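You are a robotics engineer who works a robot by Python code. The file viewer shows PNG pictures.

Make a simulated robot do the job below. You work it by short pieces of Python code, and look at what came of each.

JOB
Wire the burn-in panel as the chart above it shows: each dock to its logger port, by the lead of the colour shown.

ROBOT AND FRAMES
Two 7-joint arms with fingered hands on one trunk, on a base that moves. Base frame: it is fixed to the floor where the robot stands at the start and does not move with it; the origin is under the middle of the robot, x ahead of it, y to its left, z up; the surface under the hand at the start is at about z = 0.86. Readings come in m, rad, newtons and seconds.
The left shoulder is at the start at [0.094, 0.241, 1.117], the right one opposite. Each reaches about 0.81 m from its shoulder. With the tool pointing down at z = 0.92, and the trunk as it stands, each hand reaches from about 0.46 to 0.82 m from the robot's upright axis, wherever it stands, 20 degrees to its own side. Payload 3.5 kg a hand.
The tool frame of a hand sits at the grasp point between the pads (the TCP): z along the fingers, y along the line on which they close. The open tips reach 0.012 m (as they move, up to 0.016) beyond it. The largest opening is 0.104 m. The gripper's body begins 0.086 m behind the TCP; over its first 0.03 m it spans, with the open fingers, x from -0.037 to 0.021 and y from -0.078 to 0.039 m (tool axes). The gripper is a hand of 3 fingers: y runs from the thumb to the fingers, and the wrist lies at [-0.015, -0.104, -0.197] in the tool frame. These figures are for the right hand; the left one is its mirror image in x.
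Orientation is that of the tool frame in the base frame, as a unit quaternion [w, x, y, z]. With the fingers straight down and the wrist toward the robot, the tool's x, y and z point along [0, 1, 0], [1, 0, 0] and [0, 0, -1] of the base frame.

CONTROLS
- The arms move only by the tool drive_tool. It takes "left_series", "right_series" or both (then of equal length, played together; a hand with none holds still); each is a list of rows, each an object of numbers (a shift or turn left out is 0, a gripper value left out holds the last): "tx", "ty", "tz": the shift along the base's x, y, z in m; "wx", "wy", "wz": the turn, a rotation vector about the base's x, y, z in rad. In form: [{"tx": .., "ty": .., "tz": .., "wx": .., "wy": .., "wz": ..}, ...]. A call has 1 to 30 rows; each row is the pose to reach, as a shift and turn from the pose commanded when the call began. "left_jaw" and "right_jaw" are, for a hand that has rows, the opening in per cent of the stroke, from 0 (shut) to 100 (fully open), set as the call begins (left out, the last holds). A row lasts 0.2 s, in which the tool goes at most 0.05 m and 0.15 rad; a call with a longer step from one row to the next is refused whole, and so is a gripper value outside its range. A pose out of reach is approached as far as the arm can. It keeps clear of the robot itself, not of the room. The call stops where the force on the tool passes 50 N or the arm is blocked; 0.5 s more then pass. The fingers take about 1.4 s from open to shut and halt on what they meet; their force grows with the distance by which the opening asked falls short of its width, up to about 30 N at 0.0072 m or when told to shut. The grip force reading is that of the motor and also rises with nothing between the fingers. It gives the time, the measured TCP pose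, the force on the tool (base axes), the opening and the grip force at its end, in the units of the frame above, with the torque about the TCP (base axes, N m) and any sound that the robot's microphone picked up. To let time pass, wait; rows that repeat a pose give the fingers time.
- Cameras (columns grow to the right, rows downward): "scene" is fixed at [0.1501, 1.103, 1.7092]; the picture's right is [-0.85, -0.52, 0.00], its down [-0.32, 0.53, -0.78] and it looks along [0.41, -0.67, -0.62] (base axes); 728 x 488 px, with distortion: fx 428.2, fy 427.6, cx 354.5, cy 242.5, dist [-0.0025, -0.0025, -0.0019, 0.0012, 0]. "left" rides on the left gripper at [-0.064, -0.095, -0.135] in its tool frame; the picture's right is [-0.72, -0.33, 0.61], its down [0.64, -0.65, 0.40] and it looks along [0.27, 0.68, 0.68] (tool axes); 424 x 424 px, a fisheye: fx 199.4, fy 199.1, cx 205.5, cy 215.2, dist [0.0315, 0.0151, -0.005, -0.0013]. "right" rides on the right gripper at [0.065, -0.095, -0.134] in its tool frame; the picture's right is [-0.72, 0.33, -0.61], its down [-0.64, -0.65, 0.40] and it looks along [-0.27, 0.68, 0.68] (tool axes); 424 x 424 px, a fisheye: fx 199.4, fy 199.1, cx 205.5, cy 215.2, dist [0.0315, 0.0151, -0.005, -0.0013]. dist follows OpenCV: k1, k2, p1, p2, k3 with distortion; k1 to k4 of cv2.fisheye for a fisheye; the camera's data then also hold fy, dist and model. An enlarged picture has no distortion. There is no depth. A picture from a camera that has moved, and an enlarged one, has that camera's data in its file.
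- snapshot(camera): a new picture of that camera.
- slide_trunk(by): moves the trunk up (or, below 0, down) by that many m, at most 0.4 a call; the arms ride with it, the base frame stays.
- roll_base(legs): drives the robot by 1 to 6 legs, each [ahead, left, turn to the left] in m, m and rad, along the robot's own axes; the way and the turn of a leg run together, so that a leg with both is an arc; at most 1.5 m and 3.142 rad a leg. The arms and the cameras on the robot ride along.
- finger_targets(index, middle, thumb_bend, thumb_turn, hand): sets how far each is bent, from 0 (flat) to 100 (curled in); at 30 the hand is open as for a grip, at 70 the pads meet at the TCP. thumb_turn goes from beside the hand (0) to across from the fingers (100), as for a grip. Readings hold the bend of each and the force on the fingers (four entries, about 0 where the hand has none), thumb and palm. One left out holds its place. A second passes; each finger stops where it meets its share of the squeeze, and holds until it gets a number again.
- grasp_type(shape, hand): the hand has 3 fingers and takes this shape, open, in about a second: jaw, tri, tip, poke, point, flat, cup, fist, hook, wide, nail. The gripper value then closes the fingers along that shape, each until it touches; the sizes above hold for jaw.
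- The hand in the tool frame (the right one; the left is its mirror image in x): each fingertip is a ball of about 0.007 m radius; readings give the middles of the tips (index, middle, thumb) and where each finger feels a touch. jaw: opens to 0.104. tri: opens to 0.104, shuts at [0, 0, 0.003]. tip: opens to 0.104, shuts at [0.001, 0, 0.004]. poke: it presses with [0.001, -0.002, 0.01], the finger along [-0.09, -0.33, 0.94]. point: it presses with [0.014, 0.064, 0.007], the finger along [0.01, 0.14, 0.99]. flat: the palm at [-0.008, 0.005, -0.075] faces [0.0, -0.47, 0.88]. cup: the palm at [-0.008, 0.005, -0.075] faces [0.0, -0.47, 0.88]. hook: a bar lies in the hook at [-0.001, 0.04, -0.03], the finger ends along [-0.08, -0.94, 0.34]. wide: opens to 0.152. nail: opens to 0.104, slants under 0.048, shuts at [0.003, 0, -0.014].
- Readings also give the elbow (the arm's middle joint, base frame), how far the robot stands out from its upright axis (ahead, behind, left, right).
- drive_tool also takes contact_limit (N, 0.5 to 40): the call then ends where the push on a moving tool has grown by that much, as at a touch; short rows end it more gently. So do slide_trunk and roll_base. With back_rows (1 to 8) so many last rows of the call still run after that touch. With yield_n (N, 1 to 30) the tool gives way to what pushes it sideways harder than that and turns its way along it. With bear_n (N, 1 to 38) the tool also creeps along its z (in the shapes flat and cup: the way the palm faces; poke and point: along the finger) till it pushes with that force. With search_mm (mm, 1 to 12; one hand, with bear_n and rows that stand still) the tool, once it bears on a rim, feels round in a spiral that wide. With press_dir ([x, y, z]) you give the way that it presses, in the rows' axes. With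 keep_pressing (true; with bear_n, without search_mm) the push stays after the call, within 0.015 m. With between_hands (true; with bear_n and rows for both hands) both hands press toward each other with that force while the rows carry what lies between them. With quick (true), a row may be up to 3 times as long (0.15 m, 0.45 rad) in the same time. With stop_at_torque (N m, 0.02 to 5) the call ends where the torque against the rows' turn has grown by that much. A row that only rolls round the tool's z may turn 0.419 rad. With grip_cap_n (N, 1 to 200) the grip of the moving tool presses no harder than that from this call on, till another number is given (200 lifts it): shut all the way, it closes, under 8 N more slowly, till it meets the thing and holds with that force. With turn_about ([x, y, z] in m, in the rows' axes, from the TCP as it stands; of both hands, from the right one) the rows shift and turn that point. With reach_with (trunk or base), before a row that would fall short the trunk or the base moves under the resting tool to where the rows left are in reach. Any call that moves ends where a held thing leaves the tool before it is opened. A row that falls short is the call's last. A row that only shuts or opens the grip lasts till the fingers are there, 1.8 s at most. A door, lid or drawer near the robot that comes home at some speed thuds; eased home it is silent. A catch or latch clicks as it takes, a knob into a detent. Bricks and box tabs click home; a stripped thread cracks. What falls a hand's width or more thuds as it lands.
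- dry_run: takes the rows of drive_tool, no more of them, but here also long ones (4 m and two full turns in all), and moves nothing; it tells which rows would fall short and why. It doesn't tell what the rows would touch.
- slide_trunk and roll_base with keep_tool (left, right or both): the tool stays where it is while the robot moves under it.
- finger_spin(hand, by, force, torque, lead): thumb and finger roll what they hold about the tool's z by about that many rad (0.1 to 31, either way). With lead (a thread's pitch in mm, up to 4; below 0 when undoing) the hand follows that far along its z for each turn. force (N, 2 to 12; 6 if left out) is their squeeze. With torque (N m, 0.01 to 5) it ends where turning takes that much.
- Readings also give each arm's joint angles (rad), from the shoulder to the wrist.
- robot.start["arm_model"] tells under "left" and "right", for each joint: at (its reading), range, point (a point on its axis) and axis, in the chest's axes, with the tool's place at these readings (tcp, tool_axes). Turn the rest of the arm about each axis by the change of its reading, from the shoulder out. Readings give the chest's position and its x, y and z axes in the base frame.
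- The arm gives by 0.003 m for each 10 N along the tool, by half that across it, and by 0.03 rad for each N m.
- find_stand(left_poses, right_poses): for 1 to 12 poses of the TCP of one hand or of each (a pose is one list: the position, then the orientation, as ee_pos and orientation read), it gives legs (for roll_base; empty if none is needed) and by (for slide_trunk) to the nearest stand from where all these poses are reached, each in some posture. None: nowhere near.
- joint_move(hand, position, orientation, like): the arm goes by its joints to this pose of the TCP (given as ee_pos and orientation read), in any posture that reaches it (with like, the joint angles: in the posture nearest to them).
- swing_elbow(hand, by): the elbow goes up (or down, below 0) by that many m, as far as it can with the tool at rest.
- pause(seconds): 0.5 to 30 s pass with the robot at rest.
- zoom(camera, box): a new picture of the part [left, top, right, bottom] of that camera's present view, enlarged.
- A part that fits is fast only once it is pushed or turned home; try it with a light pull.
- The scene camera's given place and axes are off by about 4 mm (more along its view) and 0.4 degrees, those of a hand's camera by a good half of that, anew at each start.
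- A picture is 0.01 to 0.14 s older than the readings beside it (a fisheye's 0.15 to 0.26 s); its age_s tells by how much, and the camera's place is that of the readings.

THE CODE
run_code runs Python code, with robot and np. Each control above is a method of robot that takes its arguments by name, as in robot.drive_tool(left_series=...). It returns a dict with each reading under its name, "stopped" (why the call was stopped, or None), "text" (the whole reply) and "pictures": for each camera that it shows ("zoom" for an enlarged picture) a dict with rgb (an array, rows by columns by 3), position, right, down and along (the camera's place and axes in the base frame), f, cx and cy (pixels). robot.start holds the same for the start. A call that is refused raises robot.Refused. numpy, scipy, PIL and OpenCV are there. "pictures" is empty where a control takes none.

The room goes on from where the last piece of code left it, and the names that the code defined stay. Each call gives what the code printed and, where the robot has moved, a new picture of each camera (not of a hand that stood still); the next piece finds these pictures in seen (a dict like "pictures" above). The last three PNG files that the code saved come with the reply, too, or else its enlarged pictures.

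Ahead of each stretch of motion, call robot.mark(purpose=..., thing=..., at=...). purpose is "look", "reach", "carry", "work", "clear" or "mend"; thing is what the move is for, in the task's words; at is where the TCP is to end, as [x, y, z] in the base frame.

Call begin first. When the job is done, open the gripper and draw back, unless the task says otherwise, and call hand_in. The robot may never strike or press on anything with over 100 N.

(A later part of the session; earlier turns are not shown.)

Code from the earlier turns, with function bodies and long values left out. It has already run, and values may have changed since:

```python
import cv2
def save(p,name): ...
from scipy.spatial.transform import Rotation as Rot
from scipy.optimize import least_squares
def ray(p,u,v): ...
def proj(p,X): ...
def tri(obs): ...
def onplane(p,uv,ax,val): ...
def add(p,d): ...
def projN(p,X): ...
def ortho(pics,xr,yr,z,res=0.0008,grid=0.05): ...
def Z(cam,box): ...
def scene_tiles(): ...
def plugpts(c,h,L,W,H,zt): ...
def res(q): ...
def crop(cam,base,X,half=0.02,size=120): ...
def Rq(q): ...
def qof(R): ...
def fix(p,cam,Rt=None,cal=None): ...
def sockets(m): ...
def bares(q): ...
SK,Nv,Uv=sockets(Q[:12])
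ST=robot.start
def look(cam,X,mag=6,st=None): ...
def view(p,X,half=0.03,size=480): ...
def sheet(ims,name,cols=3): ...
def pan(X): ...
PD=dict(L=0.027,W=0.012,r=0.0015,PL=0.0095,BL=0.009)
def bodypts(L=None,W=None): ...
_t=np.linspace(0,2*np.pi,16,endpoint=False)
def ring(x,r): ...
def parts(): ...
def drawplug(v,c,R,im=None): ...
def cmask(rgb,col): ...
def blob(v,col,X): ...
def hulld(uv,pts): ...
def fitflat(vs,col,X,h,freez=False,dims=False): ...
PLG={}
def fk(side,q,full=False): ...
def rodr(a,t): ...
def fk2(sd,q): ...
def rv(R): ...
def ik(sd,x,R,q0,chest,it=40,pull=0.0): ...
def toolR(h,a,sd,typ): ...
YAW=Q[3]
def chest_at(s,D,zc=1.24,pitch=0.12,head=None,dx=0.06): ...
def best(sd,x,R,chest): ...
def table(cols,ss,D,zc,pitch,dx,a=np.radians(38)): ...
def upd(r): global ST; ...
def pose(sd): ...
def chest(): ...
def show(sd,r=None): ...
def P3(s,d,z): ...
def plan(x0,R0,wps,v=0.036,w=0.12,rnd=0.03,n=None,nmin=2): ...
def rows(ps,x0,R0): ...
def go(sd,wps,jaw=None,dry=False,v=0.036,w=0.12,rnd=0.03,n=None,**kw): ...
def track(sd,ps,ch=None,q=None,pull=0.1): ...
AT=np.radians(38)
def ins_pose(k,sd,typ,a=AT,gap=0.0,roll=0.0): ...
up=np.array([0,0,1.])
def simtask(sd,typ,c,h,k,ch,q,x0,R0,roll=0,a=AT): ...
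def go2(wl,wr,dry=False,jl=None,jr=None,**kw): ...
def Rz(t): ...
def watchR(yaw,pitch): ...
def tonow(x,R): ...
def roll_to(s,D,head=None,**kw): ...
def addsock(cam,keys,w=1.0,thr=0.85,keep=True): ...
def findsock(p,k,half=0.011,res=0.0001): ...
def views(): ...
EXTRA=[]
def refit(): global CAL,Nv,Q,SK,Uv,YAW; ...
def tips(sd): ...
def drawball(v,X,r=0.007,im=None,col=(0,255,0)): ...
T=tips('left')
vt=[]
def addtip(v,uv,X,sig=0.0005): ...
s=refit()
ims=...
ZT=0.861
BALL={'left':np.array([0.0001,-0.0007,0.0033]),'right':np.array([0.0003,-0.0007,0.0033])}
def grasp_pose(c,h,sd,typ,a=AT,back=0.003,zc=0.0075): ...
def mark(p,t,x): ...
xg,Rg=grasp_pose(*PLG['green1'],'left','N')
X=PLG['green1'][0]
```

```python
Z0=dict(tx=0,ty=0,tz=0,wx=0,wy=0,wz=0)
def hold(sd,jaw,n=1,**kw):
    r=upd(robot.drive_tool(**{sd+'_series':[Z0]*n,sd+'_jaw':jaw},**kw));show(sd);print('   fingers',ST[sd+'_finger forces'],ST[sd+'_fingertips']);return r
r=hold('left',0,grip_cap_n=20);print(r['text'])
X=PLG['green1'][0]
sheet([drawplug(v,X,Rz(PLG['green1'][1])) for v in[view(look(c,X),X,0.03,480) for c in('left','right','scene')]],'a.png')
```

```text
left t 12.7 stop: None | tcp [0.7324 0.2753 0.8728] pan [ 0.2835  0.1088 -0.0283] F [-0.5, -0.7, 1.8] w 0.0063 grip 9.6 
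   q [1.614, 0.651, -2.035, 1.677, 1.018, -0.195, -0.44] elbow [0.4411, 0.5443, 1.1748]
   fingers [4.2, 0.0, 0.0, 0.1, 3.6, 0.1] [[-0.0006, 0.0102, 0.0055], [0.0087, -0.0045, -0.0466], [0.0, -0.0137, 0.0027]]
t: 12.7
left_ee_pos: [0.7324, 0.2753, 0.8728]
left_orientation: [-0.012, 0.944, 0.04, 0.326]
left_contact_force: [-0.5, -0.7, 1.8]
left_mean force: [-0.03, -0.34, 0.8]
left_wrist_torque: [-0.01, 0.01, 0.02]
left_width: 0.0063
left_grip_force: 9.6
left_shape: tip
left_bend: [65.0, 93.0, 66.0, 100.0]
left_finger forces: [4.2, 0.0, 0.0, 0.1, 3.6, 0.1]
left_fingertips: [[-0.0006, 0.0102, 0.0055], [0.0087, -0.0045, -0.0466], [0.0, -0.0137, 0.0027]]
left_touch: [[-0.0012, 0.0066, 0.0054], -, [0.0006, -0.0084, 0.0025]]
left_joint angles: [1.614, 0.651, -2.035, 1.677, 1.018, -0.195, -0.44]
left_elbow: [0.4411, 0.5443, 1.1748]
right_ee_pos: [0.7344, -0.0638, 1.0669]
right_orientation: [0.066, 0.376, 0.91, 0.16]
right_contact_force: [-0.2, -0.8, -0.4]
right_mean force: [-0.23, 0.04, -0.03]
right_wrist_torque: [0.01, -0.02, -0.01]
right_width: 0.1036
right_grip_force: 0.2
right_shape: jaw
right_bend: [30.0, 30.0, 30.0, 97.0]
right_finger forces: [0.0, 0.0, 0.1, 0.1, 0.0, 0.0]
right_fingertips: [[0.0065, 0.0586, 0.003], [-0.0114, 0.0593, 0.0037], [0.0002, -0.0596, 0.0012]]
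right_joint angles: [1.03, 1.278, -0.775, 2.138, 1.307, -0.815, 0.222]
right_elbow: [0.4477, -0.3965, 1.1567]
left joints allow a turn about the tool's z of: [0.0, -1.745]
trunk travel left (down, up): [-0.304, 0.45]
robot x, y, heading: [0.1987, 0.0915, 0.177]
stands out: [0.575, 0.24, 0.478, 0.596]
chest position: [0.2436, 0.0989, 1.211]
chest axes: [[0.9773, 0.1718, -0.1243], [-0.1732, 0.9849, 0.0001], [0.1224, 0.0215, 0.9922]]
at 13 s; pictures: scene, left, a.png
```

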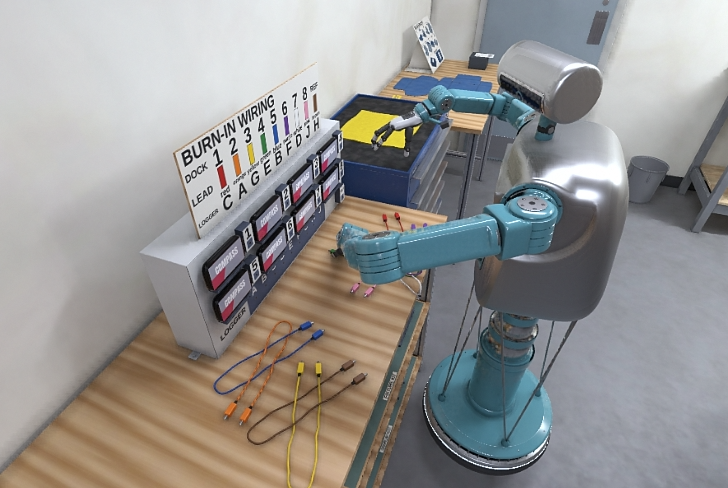

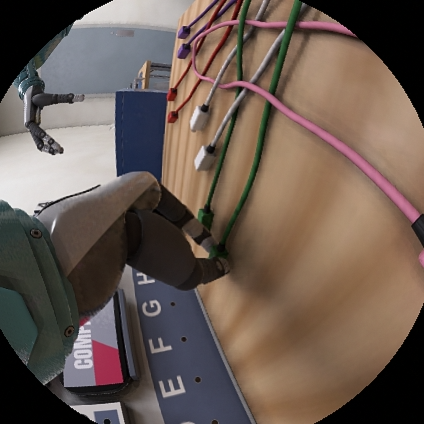

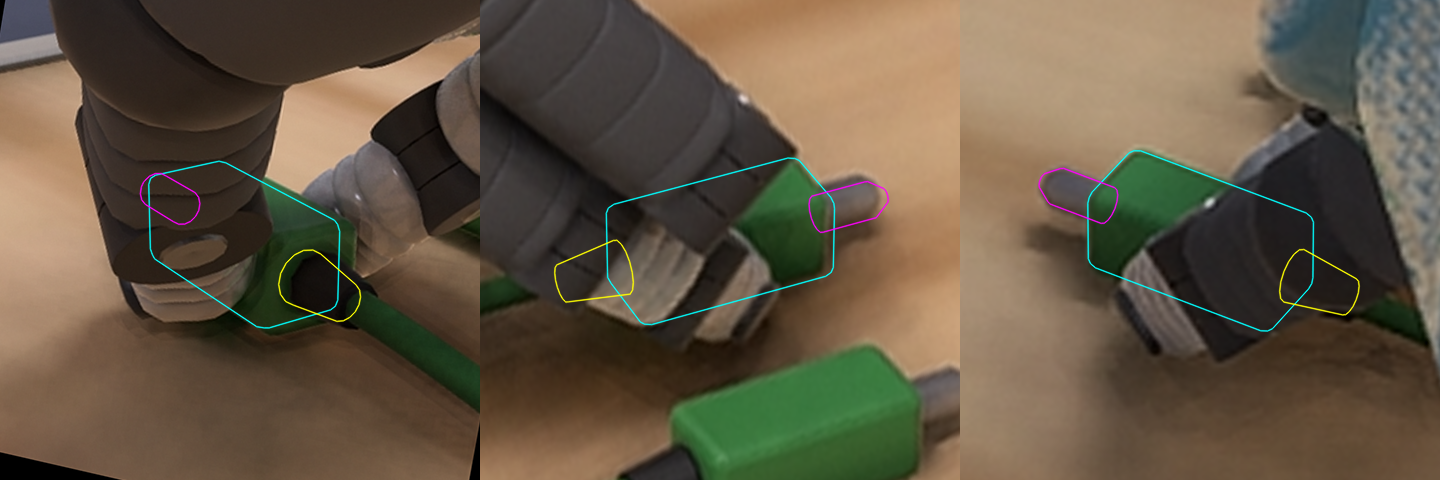

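```python
HELD={}
def sethold(sd,c,h):
    x,R=pose(sd);T=np.array(ST[sd+'_fingertips']);ct=R.T@(c-x);ct[1]=(T[0,1]+T[2,1])/2
    HELD[sd]=(ct,R.T@Rz(h));print('held at',ct)
def heldpose(sd):
    x,R=pose(sd);return x+R@HELD[sd][0],R@HELD[sd][1]
TIPL=PD['L']/2+PD['PL']
def target(sd,k,gap,roll=0.0):
    "tool pose with the pin's tip gap in front of socket k"
    ct,Rp=HELD[sd];R=Rot.from_rotvec(Nv*roll).as_matrix()@Rz(YAW)@Rp.T
    return SK[k]-Nv*(gap+TIPL)-R@ct,R
def pinerr(sd,k):
    c,R=heldpose(sd);t=c+R[:,0]*TIPL-SK[k]
    print('   pin tip: right %.1f, gap %.1f, up %.1f mm; axis right %.1f up %.1f deg'%(t@Uv*1e3,-t@Nv*1e3,t[2]*1e3,np.degrees(R[:,0]@Uv),np.degrees(R[2,0])))
def drawsock(v,k,im):
    uv=projN(v,SK[k]+0.003*(np.cos(_t)[:,None]*Uv+np.sin(_t)[:,None]*up))
    cv2.polylines(im,[np.round(uv*16).astype(np.int32)],True,(0,255,0),1,cv2.LINE_AA,4);return im
def check(sd,k=None,cams=('left','right','scene'),half=0.03,name='a.png'):
    global VS
    c,R=heldpose(sd);X=c+R[:,0]*0.008
    VS=[view(look(cm,X),X,half,480) for cm in cams]
    ims=[drawplug(v,c,R) for v in VS]
    if k: ims=[drawsock(v,k,im) for v,im in zip(VS,ims)];pinerr(sd,k)
    sheet(ims+[v['rgb'] for v in VS],name,len(cams))
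sethold('left',*PLG['green1'])
xi,Ri=target('left','E',0.008);x,R=pose('left')
mark('carry','green lead to logger port E',target('left','E',-0.0095)[0])
go('left',[(x+up*0.03,R),(xi-Nv*0.025+up*0.002,Ri),(xi,Ri)],v=0.025,rnd=0.02)
print(ST['left_finger forces'],ST['left_fingertips'])
check('left','E')
```

```text
held at [ 0.002  -0.0017  0.0089]
left t 15.2 stop: None | tcp [0.787  0.3694 0.9075] pan [0.2004 0.0386 0.0064] F [-1.6, 0.3, 0.0] w 0.0072 grip 9.3 
   q [1.967, 0.501, -2.569, 1.429, 0.785, 0.23, 0.166] elbow [0.4638, 0.514, 1.2553]
[8.2, 0.0, 0.0, 0.1, 8.1, 0.0] [[-0.0006, 0.0095, 0.0038], [0.0086, -0.0014, -0.0584], [-0.0002, -0.0132, 0.0027]]
   pin tip: right -1.3, gap 8.5, up 0.7 mm; axis right 0.2 up 0.0 deg
at 15 s; pictures: scene, left, a.png
```

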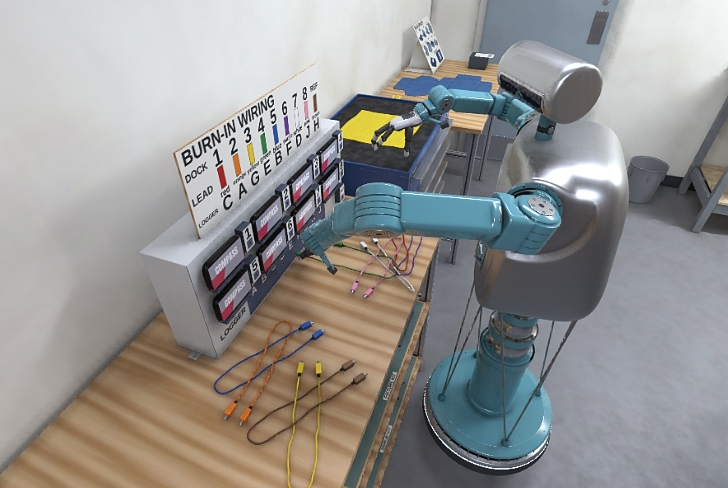

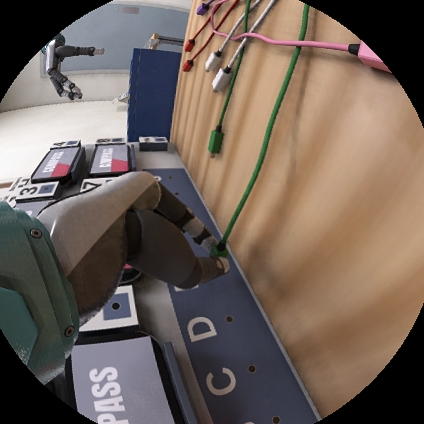

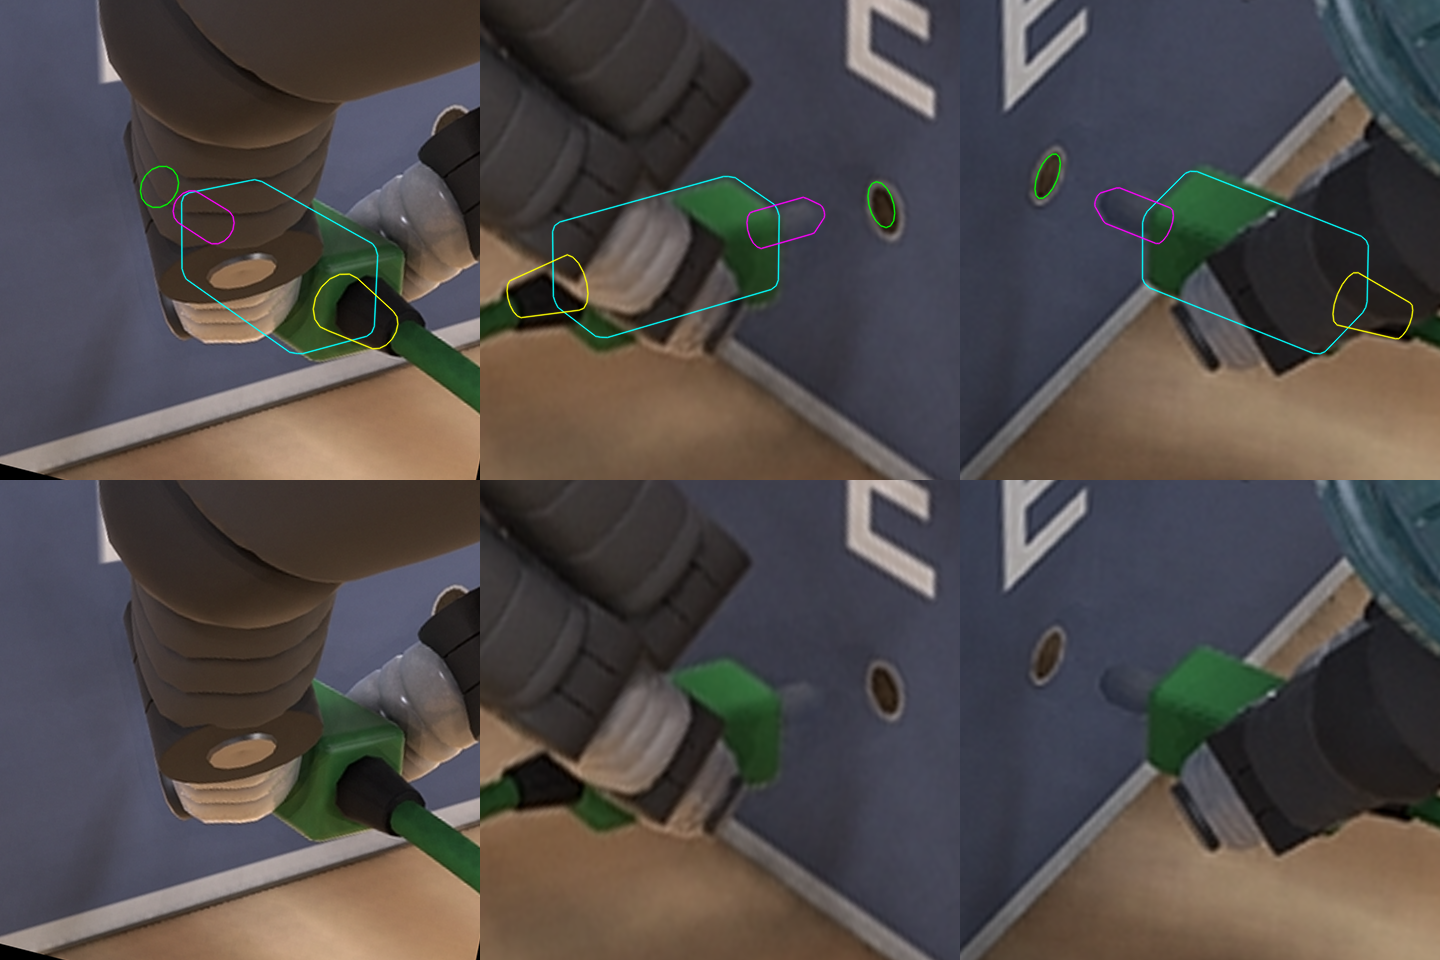

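```python
def T3(t): return dict(tx=float(t[0]),ty=float(t[1]),tz=float(t[2]),wx=0,wy=0,wz=0)
def push(sd,k,depth=0.0105,limit=6,corr=(0,0),step=0.003,first=0.003,lateral=True,**kw):
    c,R=heldpose(sd);t=c+R[:,0]*TIPL-SK[k];gap=-t@Nv
    lat=(-(t+Nv*gap) if lateral else 0)+Uv*corr[0]+up*corr[1]
    ds=[max(gap-first,0)] if gap>0 else []
    d0=ds[0] if ds else 0;tot=gap+depth;n=max(1,int(np.ceil((tot-d0)/step)))
    ds+=list(d0+(tot-d0)*np.arange(1,n+1)/n)
    r=upd(robot.drive_tool(**{sd+'_series':[T3(lat+Nv*d) for d in ds]},contact_limit=limit,**kw));show(sd);pinerr(sd,k)
    F=np.array(ST[sd+'_contact_force']);print('   force right %.1f out %.1f up %.1f'%(F@Uv,-F@Nv,F[2]),ST[sd+'_finger forces']);return r
mark('work','press the green plug into port E',target('left','E',-0.0095)[0])
r=push('left','E');print(r['text'][:200])
check('left','E')
```

```text
left t 17.5 stop: stopped in row 6 (left hand): the force on the tool changed by as much as was asked; the commanded pose now lies on the row's line, as far along as the tool got | tcp [0.8015 0.37   0.9052] pan [0.2024 0.0242 0.0041] F [-3.1, 0.5, 0.4] w 0.0076 grip 18.9 
   q [1.941, 0.456, -2.576, 1.333, 0.712, 0.279, 0.272] elbow [0.4708, 0.5054, 1.2522]
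   pin tip: right 0.6, gap -5.9, up -1.8 mm; axis right 0.2 up -0.4 deg
   force right -1.0 out 3.0 up 0.4 [16.6, 0.0, 0.1, 0.0, 16.9, 0.0]
t: 17.5
left_ee_pos: [0.8015, 0.37, 0.9052]
left_orientation: [-0.03, 0.943, 0.079, 0.322]
left_contact_force: [-3.1, 0.5, 0.4]
left_wrist_torque: [0.01, -0.05, 0.0]
left_width: 0.0076
left_grip_force
   pin tip: right 0.6, gap -5.9, up -1.8 mm; axis right 0.2 up -0.4 deg
at 17 s; pictures: scene, left, a.png
```

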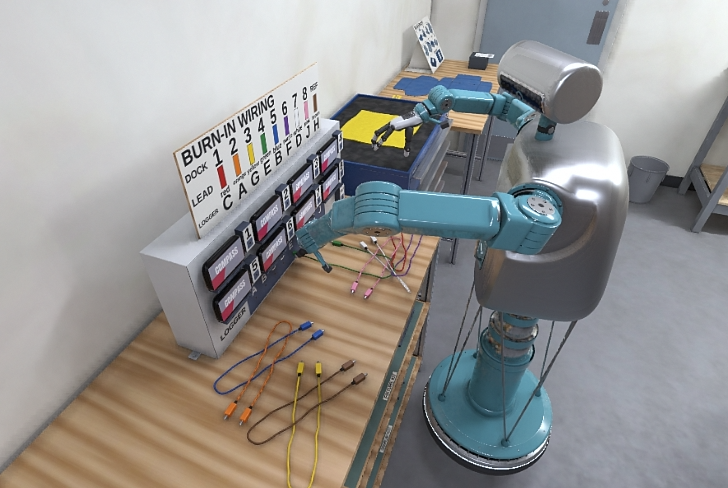

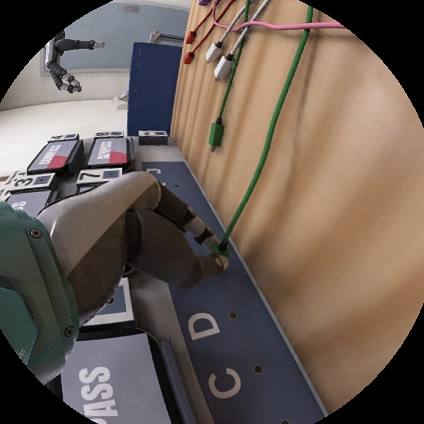

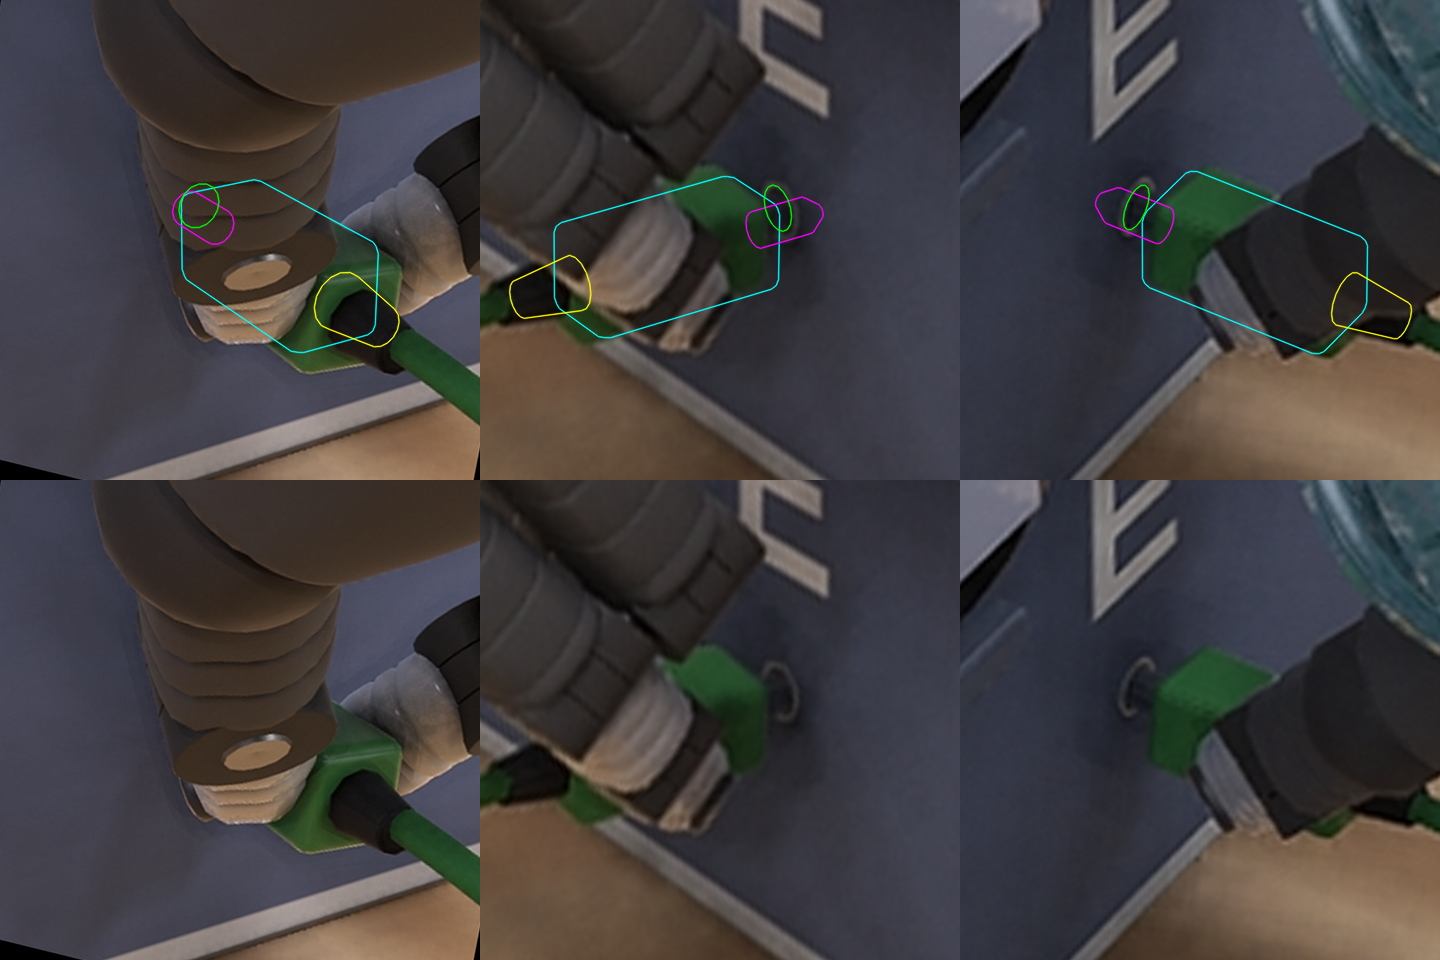

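```python
r=push('left','E',depth=0.014,limit=14,step=0.002);print(r['text'][:200])
check('left','E')
```

```text
left t 18.8 stop: None | tcp [0.8064 0.3694 0.9073] pan [0.2038 0.0195 0.0062] F [-11.6, -3.9, 0.1] w 0.0079 grip 20.2 
   q [1.934, 0.445, -2.58, 1.302, 0.688, 0.312, 0.309] elbow [0.4752, 0.5038, 1.2484]
   pin tip: right 2.3, gap -10.6, up 0.2 mm; axis right 0.6 up -0.4 deg
   force right 1.8 out 12.1 up 0.1 [19.2, 0.0, 0.1, 0.0, 17.4, 0.0]
t: 18.8
left_ee_pos: [0.8064, 0.3694, 0.9073]
left_orientation: [-0.024, 0.943, 0.078, 0.322]
left_contact_force: [-11.6, -3.9, 0.1]
left_wrist_torque: [0.0, 0.03, -0.03]
left_width: 0.0079
left_grip_
   pin tip: right 2.3, gap -10.6, up 0.2 mm; axis right 0.6 up -0.4 deg
at 19 s; pictures: scene, left, a.png
```

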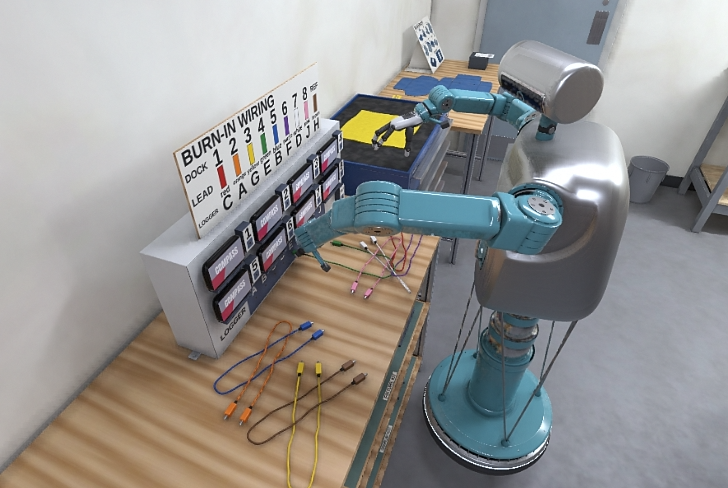

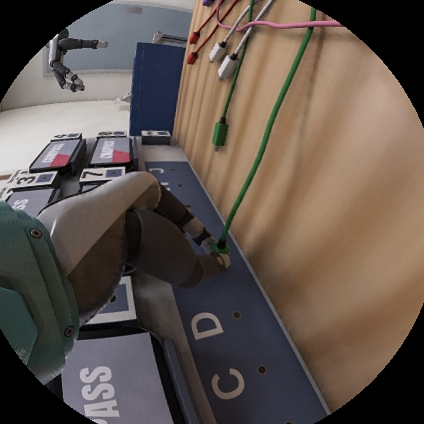

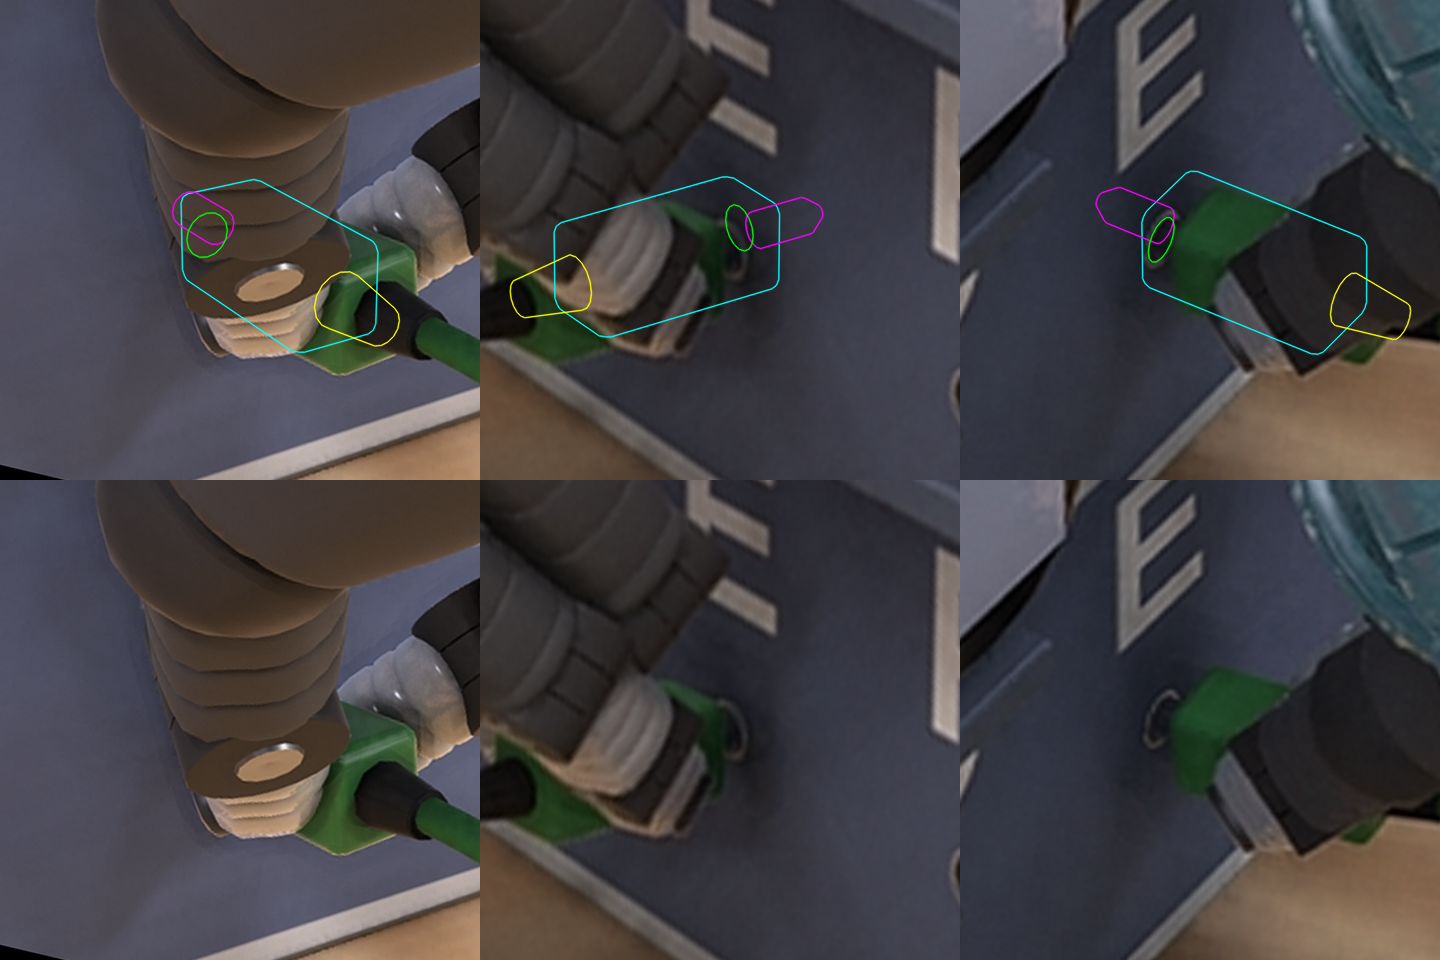

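```python
hL=PD['L']/2;hW=PD['W']/2-0.0005
FE={'tip':(hL+PD['PL']-0.0003,0,0),'boot':(-hL-PD['BL'],0,0)}
for a_,sa in(('f',1),('b',-1)):
    for b_,sb in(('l',1),('r',-1)):
        for c_,sc_ in(('u',1),('d',-1)): FE[a_+b_+c_]=(sa*(hL-0.0005),sb*hW,sc_*hW)
def fitpts(c,R,obs,k=None,name='a.png',vs=None):
    vs=vs or VS
    def P(q): return c+q[:3],Rot.from_rotvec(q[3:6]).as_matrix()@R
    def r(q):
        cc,RR=P(q);o=[]
        for i,f,uv in obs:
            v=vs[i];o+=list((proj(v,cc+RR@FE[f])-uv)/v['f']*np.linalg.norm(cc-v['position'])/0.0004)
        if k:
            p=cc+RR[:,0]*((SK[k]+Nv*0.002-cc)@Nv)/(RR[:,0]@Nv)-SK[k];o+=[p@Uv/0.0004,p[2]/0.0004]
        return np.r_[o,q[:3]/0.005,q[3:]/0.2]
    s=least_squares(r,np.zeros(6),x_scale=0.001);cc,RR=P(s.x)
    print('shift',s.x[:3]@Uv,-s.x[:3]@Nv,s.x[2],'turn',np.degrees(s.x[3:]),'res',s.fun[:-6].round(1))
    sheet([drawplug(v,cc,RR) for v in vs],name,len(vs));return cc,RR
def rel(c,R,k):
    t=c+R[:,0]*TIPL-SK[k];m=c-SK[k]
    print('   tip: right %.1f, gap %.1f, up %.1f; middle right %.1f up %.1f mm; axis right %.1f up %.1f deg'%(t@Uv*1e3,-t@Nv*1e3,t[2]*1e3,m@Uv*1e3,m[2]*1e3,np.degrees(R[:,0]@Uv),np.degrees(R[2,0])))
c,R=fitpts(*heldpose('left'),[(0,'bru',(415,258)),(0,'brd',(415,349)),(0,'bld',(340,374)),(0,'boot',(424,338)),(2,'fru',(253,186)),(2,'flu',(213,238)),(2,'fld',(219,310)),(1,'brd',(70,363))],'E');rel(c,R,'E')
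```

```text
shift -0.0005573239400377961 0.006349382191016055 3.992570727299205e-05 turn [1.6845 1.2825 4.9149] res [-0.5  0.3 -2.  -0.1 -1.6 -0.5  0.8  0.8  3.1  2.3  2.6  0.7  0.9  0.2  4.5 -3.6 -0.1 -0.1]
   tip: right -0.2, gap -4.2, up -0.1; middle right 1.5 up 0.4 mm; axis right -4.4 up -1.3 deg
at 19 s; pictures: a.png
```

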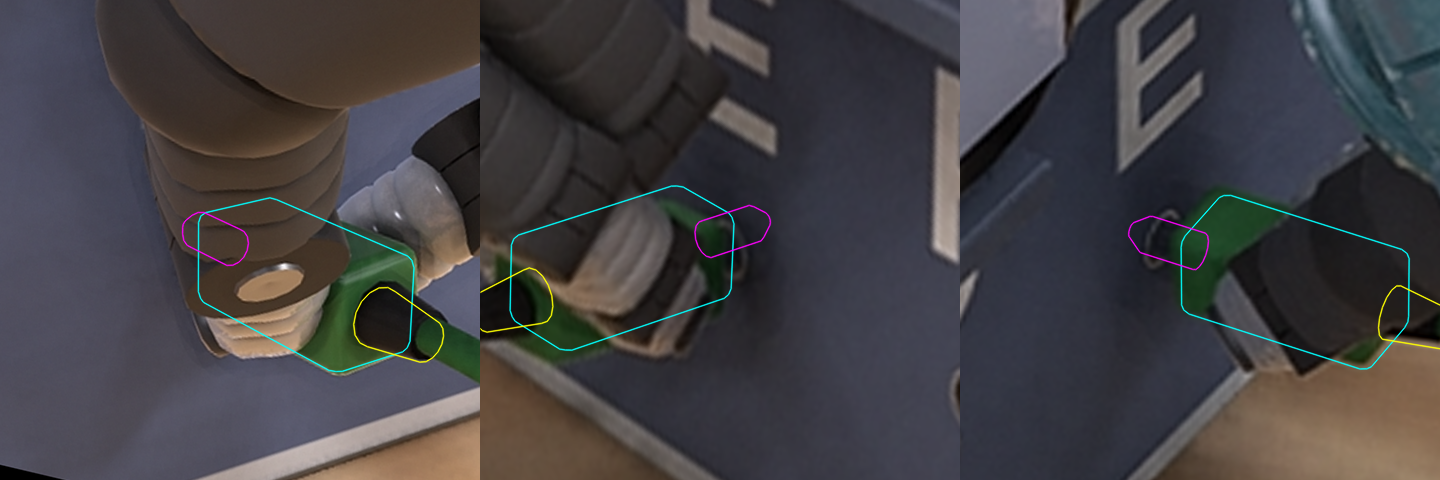

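```python
def forces(sd):
    F=np.array(ST[sd+'_contact_force']);print('   force right %.1f out %.1f up %.1f'%(F@Uv,-F@Nv,F[2]),ST[sd+'_finger forces'],ST[sd+'_fingertips'][0],ST[sd+'_fingertips'][2])
r=upd(robot.drive_tool(left_series=[T3(-Uv*d) for d in(0.001,0.002,0.003,0.003)],bear_n=12,press_dir=[float(v) for v in Nv],grip_cap_n=30))
show('left');forces('left');print(r['text'][:300])
check('left','E')
```

```text
left t 19.8 stop: None | tcp [0.8064 0.37   0.9068] pan [0.2032 0.0194 0.0057] F [-10.5, -6.4, 0.0] w 0.0066 grip 30.4 
   q [1.934, 0.449, -2.578, 1.297, 0.675, 0.321, 0.319] elbow [0.4727, 0.5016, 1.2488]
   force right 4.5 out 11.5 up 0.0 [30.2, 0.1, 0.0, 0.0, 26.6, 0.1] [-0.0009, 0.0092, 0.0035] [-0.0029, -0.0091, 0.0017]
t: 19.8
left_ee_pos: [0.8064, 0.37, 0.9068]
left_orientation: [-0.022, 0.943, 0.078, 0.322]
left_contact_force: [-10.5, -6.4, 0.0]
left_wrist_torque: [-0.05, 0.09, -0.07]
left_width: 0.0066
left_grip_force: 30.4
left_shape: tip
left_bend: [69.0, 100.0, 67.0, 100.0]
left_finger forces: [30.2, 0.1, 0.
   pin tip: right 1.8, gap -10.7, up -0.3 mm; axis right 0.7 up -0.4 deg
at 20 s; pictures: scene, a.png
```

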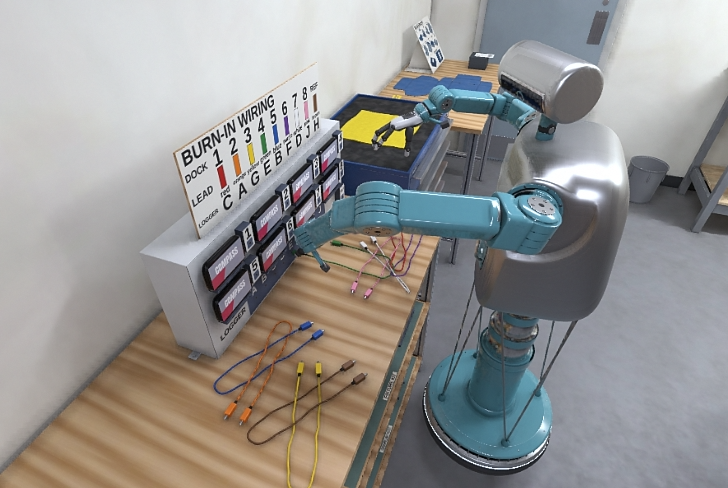

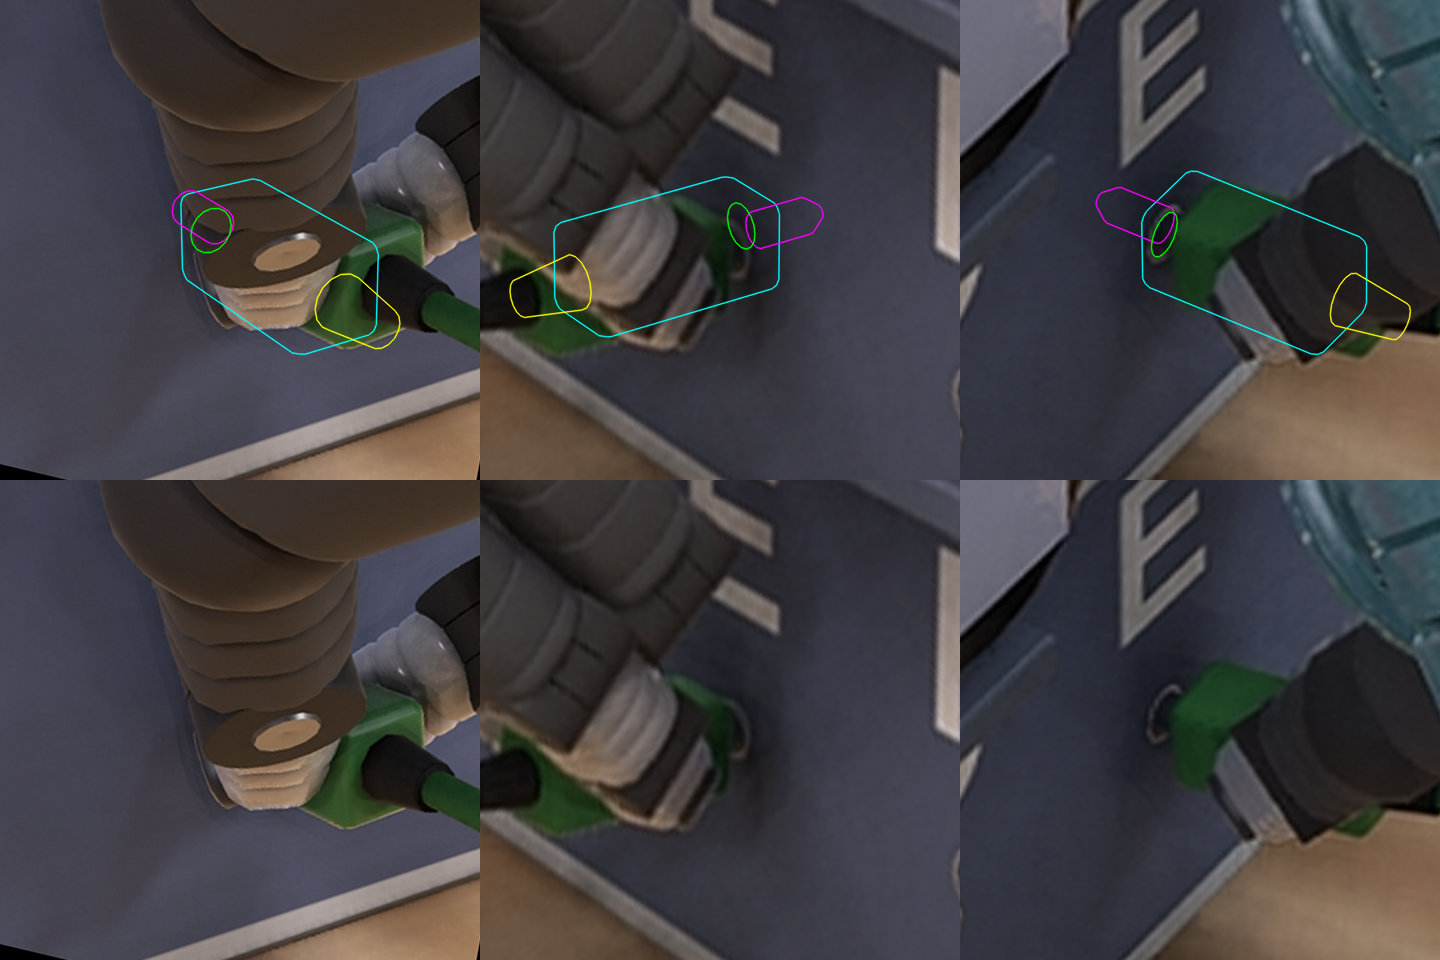

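```python
c,R=fitpts(*heldpose('left'),[(0,'bru',(423,221)),(0,'brd',(423,316)),(0,'bld',(347,348)),(0,'boot',(437,313)),(2,'fru',(253,180)),(2,'flu',(213,228)),(2,'fld',(219,303)),(2,'bld',(398,358))],'E');rel(c,R,'E')
addsock('left','CD',keep=False);addsock('right','GHJ',keep=False);addsock('scene','BCD',keep=False)
print(ST['left_touch'],ST['left_wrist_torque'],ST['chest position'],ST['robot x, y, heading'])
```

```text
shift 0.0007576695607254286 0.004938251302786466 0.0017045130189487473 turn [-2.1362  3.572   7.2284] res [-2.7  2.9 -1.9  1.2 -0.1  0.6 -0.5 -0.7 -0.1 -0.4  0.3  0.8  0.7 -1.2  3.5 -4.   0.2  0.2]
   tip: right -0.3, gap -5.5, up -0.2; middle right 2.3 up 1.6 mm; axis right -6.5 up -4.4 deg
  left C 0.89 [1.5 0.9];  left D 0.89 [1.7 0.9];
  right G 0.97 [-1.2 -3.7];  right H 0.96 [-0.7 -3.6];  right J 0.96 [-0.4 -3.5];
  scene B 0.97 [-0.  0.];  scene C 0.95 [ 0.1 -0.1];  scene D 0.96 [-0.  -0.1];
[[-0.0027, 0.0044, 0.003], None, [-0.0028, -0.008, 0.0014]] [-0.05, 0.09, -0.07] [0.2412, 0.099, 1.2089] [0.1987, 0.0915, 0.177]
at 20 s; pictures: a.png
```

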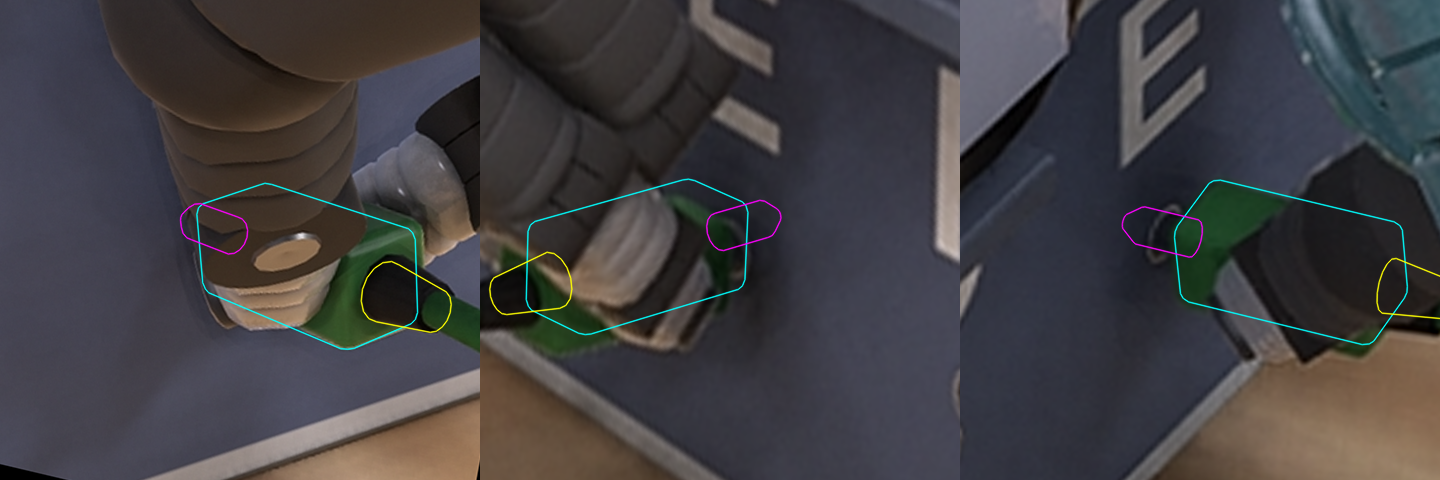

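```python
x,Rt=pose('left');ta=SK['E']-x
rw=[dict(tx=0,ty=0,tz=float(-0.001*f),wx=0,wy=0,wz=float(-0.13*f)) for f in(0.3,0.6,0.85,1,1)]
r=upd(robot.drive_tool(left_series=rw,bear_n=12,press_dir=[float(v) for v in Nv],turn_about=[float(v) for v in ta]))
show('left');forces('left');print(r['text'][:300])
check('left','E')
```

```text
left t 21.4 stop: None | tcp [0.8066 0.3729 0.9064] pan [0.2004 0.0187 0.0053] F [-11.4, -6.4, 0.0] w 0.0065 grip 29.8 
   q [1.902, 0.442, -2.58, 1.192, 0.513, 0.482, 0.4] elbow [0.4755, 0.4998, 1.241]
   force right 4.3 out 12.3 up 0.0 [31.1, 0.0, 0.0, 0.0, 25.9, 0.0] [-0.0009, 0.0092, 0.0035] [-0.0024, -0.0087, 0.0015]
t: 21.4
left_ee_pos: [0.8066, 0.3729, 0.9064]
left_orientation: [-0.004, 0.947, 0.02, 0.321]
left_contact_force: [-11.4, -6.4, 0.0]
left_wrist_torque: [-0.02, 0.04, -0.04]
left_width: 0.0065
left_grip_force: 29.8
left_shape: tip
left_bend: [69.0, 100.0, 67.0, 100.0]
left_finger forces: [31.1, 0.0, 0
   pin tip: right 2.6, gap -11.3, up -0.8 mm; axis right 7.6 up -0.7 deg
at 21 s; pictures: scene, left, a.png
```

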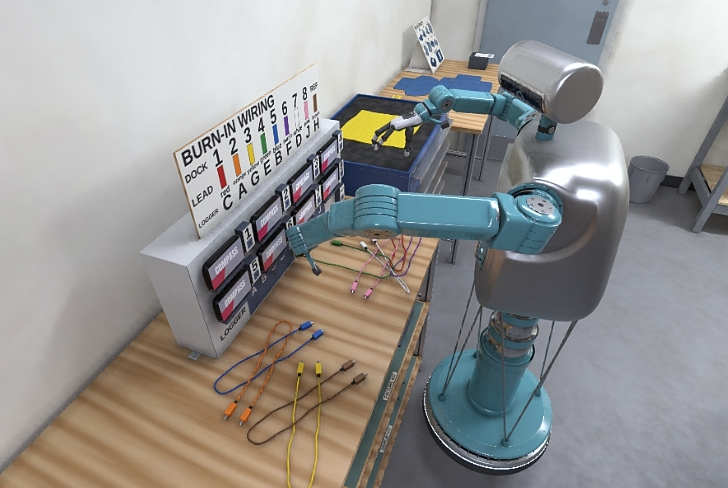

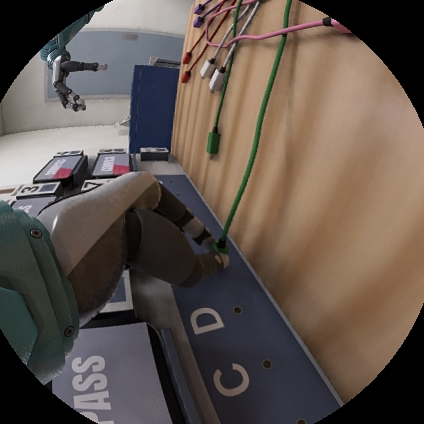

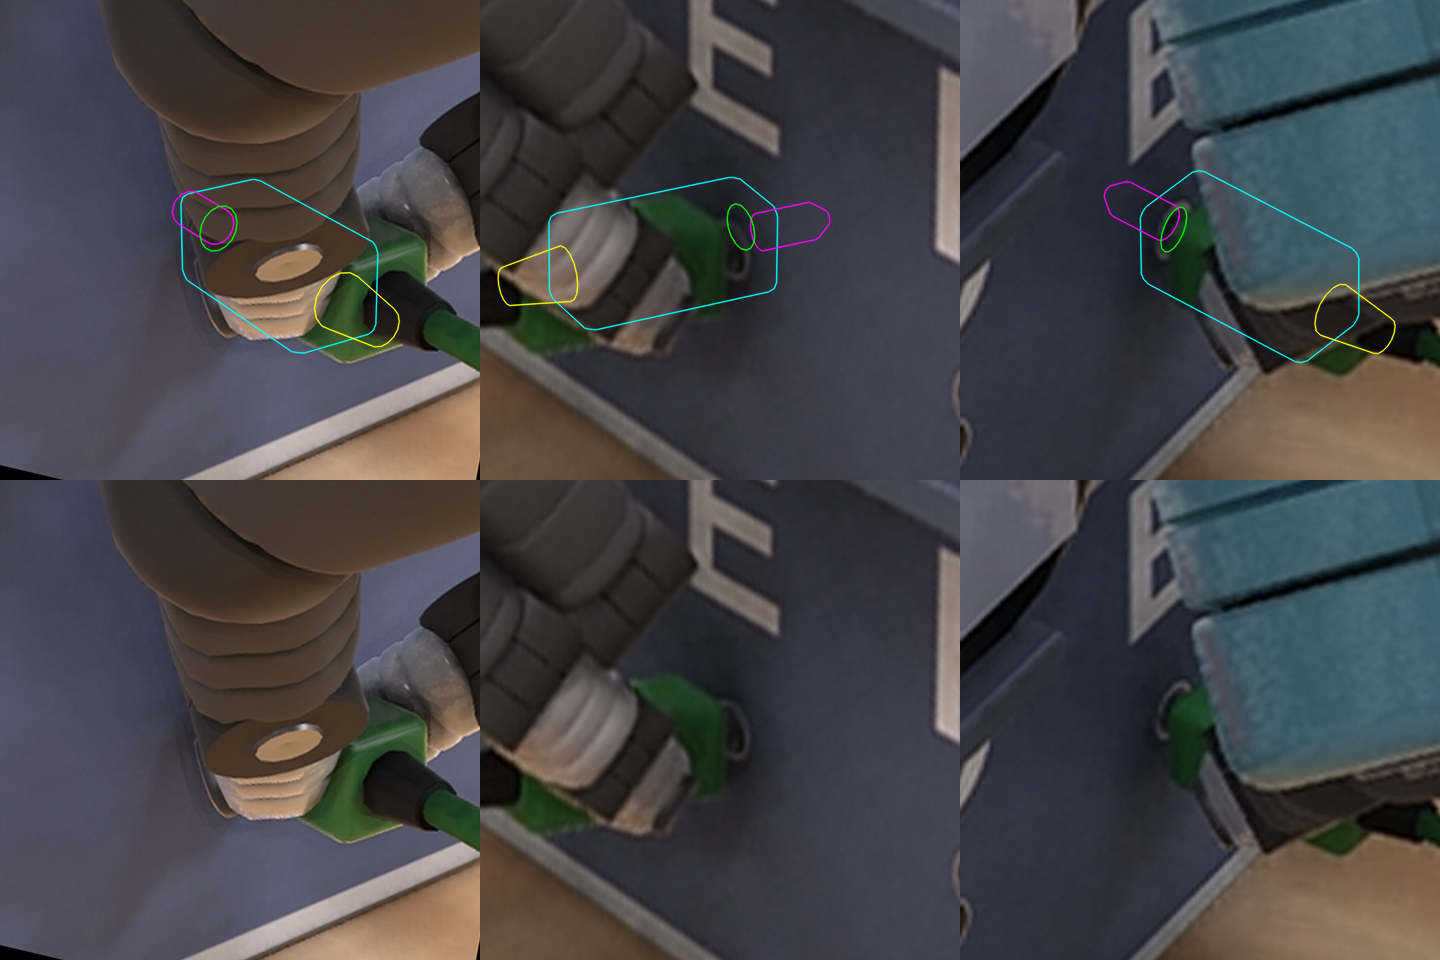

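```python
r=upd(robot.drive_tool(left_series=[T3(Uv*d) for d in(0.001,0.002,0.003,0.0035,0.0035)],bear_n=13,press_dir=[float(v) for v in Nv]))
show('left');forces('left');print(r['text'][:300])
check('left','E')
```

```text
left t 22.7 stop: None | tcp [0.8068 0.3721 0.9075] pan [0.2012 0.0186 0.0064] F [-12.6, -2.1, 1.2] w 0.0067 grip 29.7 
   q [1.901, 0.435, -2.58, 1.185, 0.511, 0.482, 0.403] elbow [0.4747, 0.4995, 1.2416]
   force right -0.1 out 12.8 up 1.2 [30.2, 0.0, 0.0, 0.1, 29.1, 0.0] [-0.0014, 0.0082, 0.0031] [-0.0024, -0.0087, 0.0015]
t: 22.7
left_ee_pos: [0.8068, 0.3721, 0.9075]
left_orientation: [-0.006, 0.947, 0.019, 0.32]
left_contact_force: [-12.6, -2.1, 1.2]
left_wrist_torque: [-0.01, 0.01, 0.02]
left_width: 0.0067
left_grip_force: 29.7
left_shape: tip
left_bend: [69.0, 100.0, 67.0, 100.0]
left_finger forces: [30.2, 0.0, 0.
   pin tip: right 3.4, gap -11.4, up 0.2 mm; axis right 7.6 up -0.8 deg
at 23 s; pictures: scene, a.png
```

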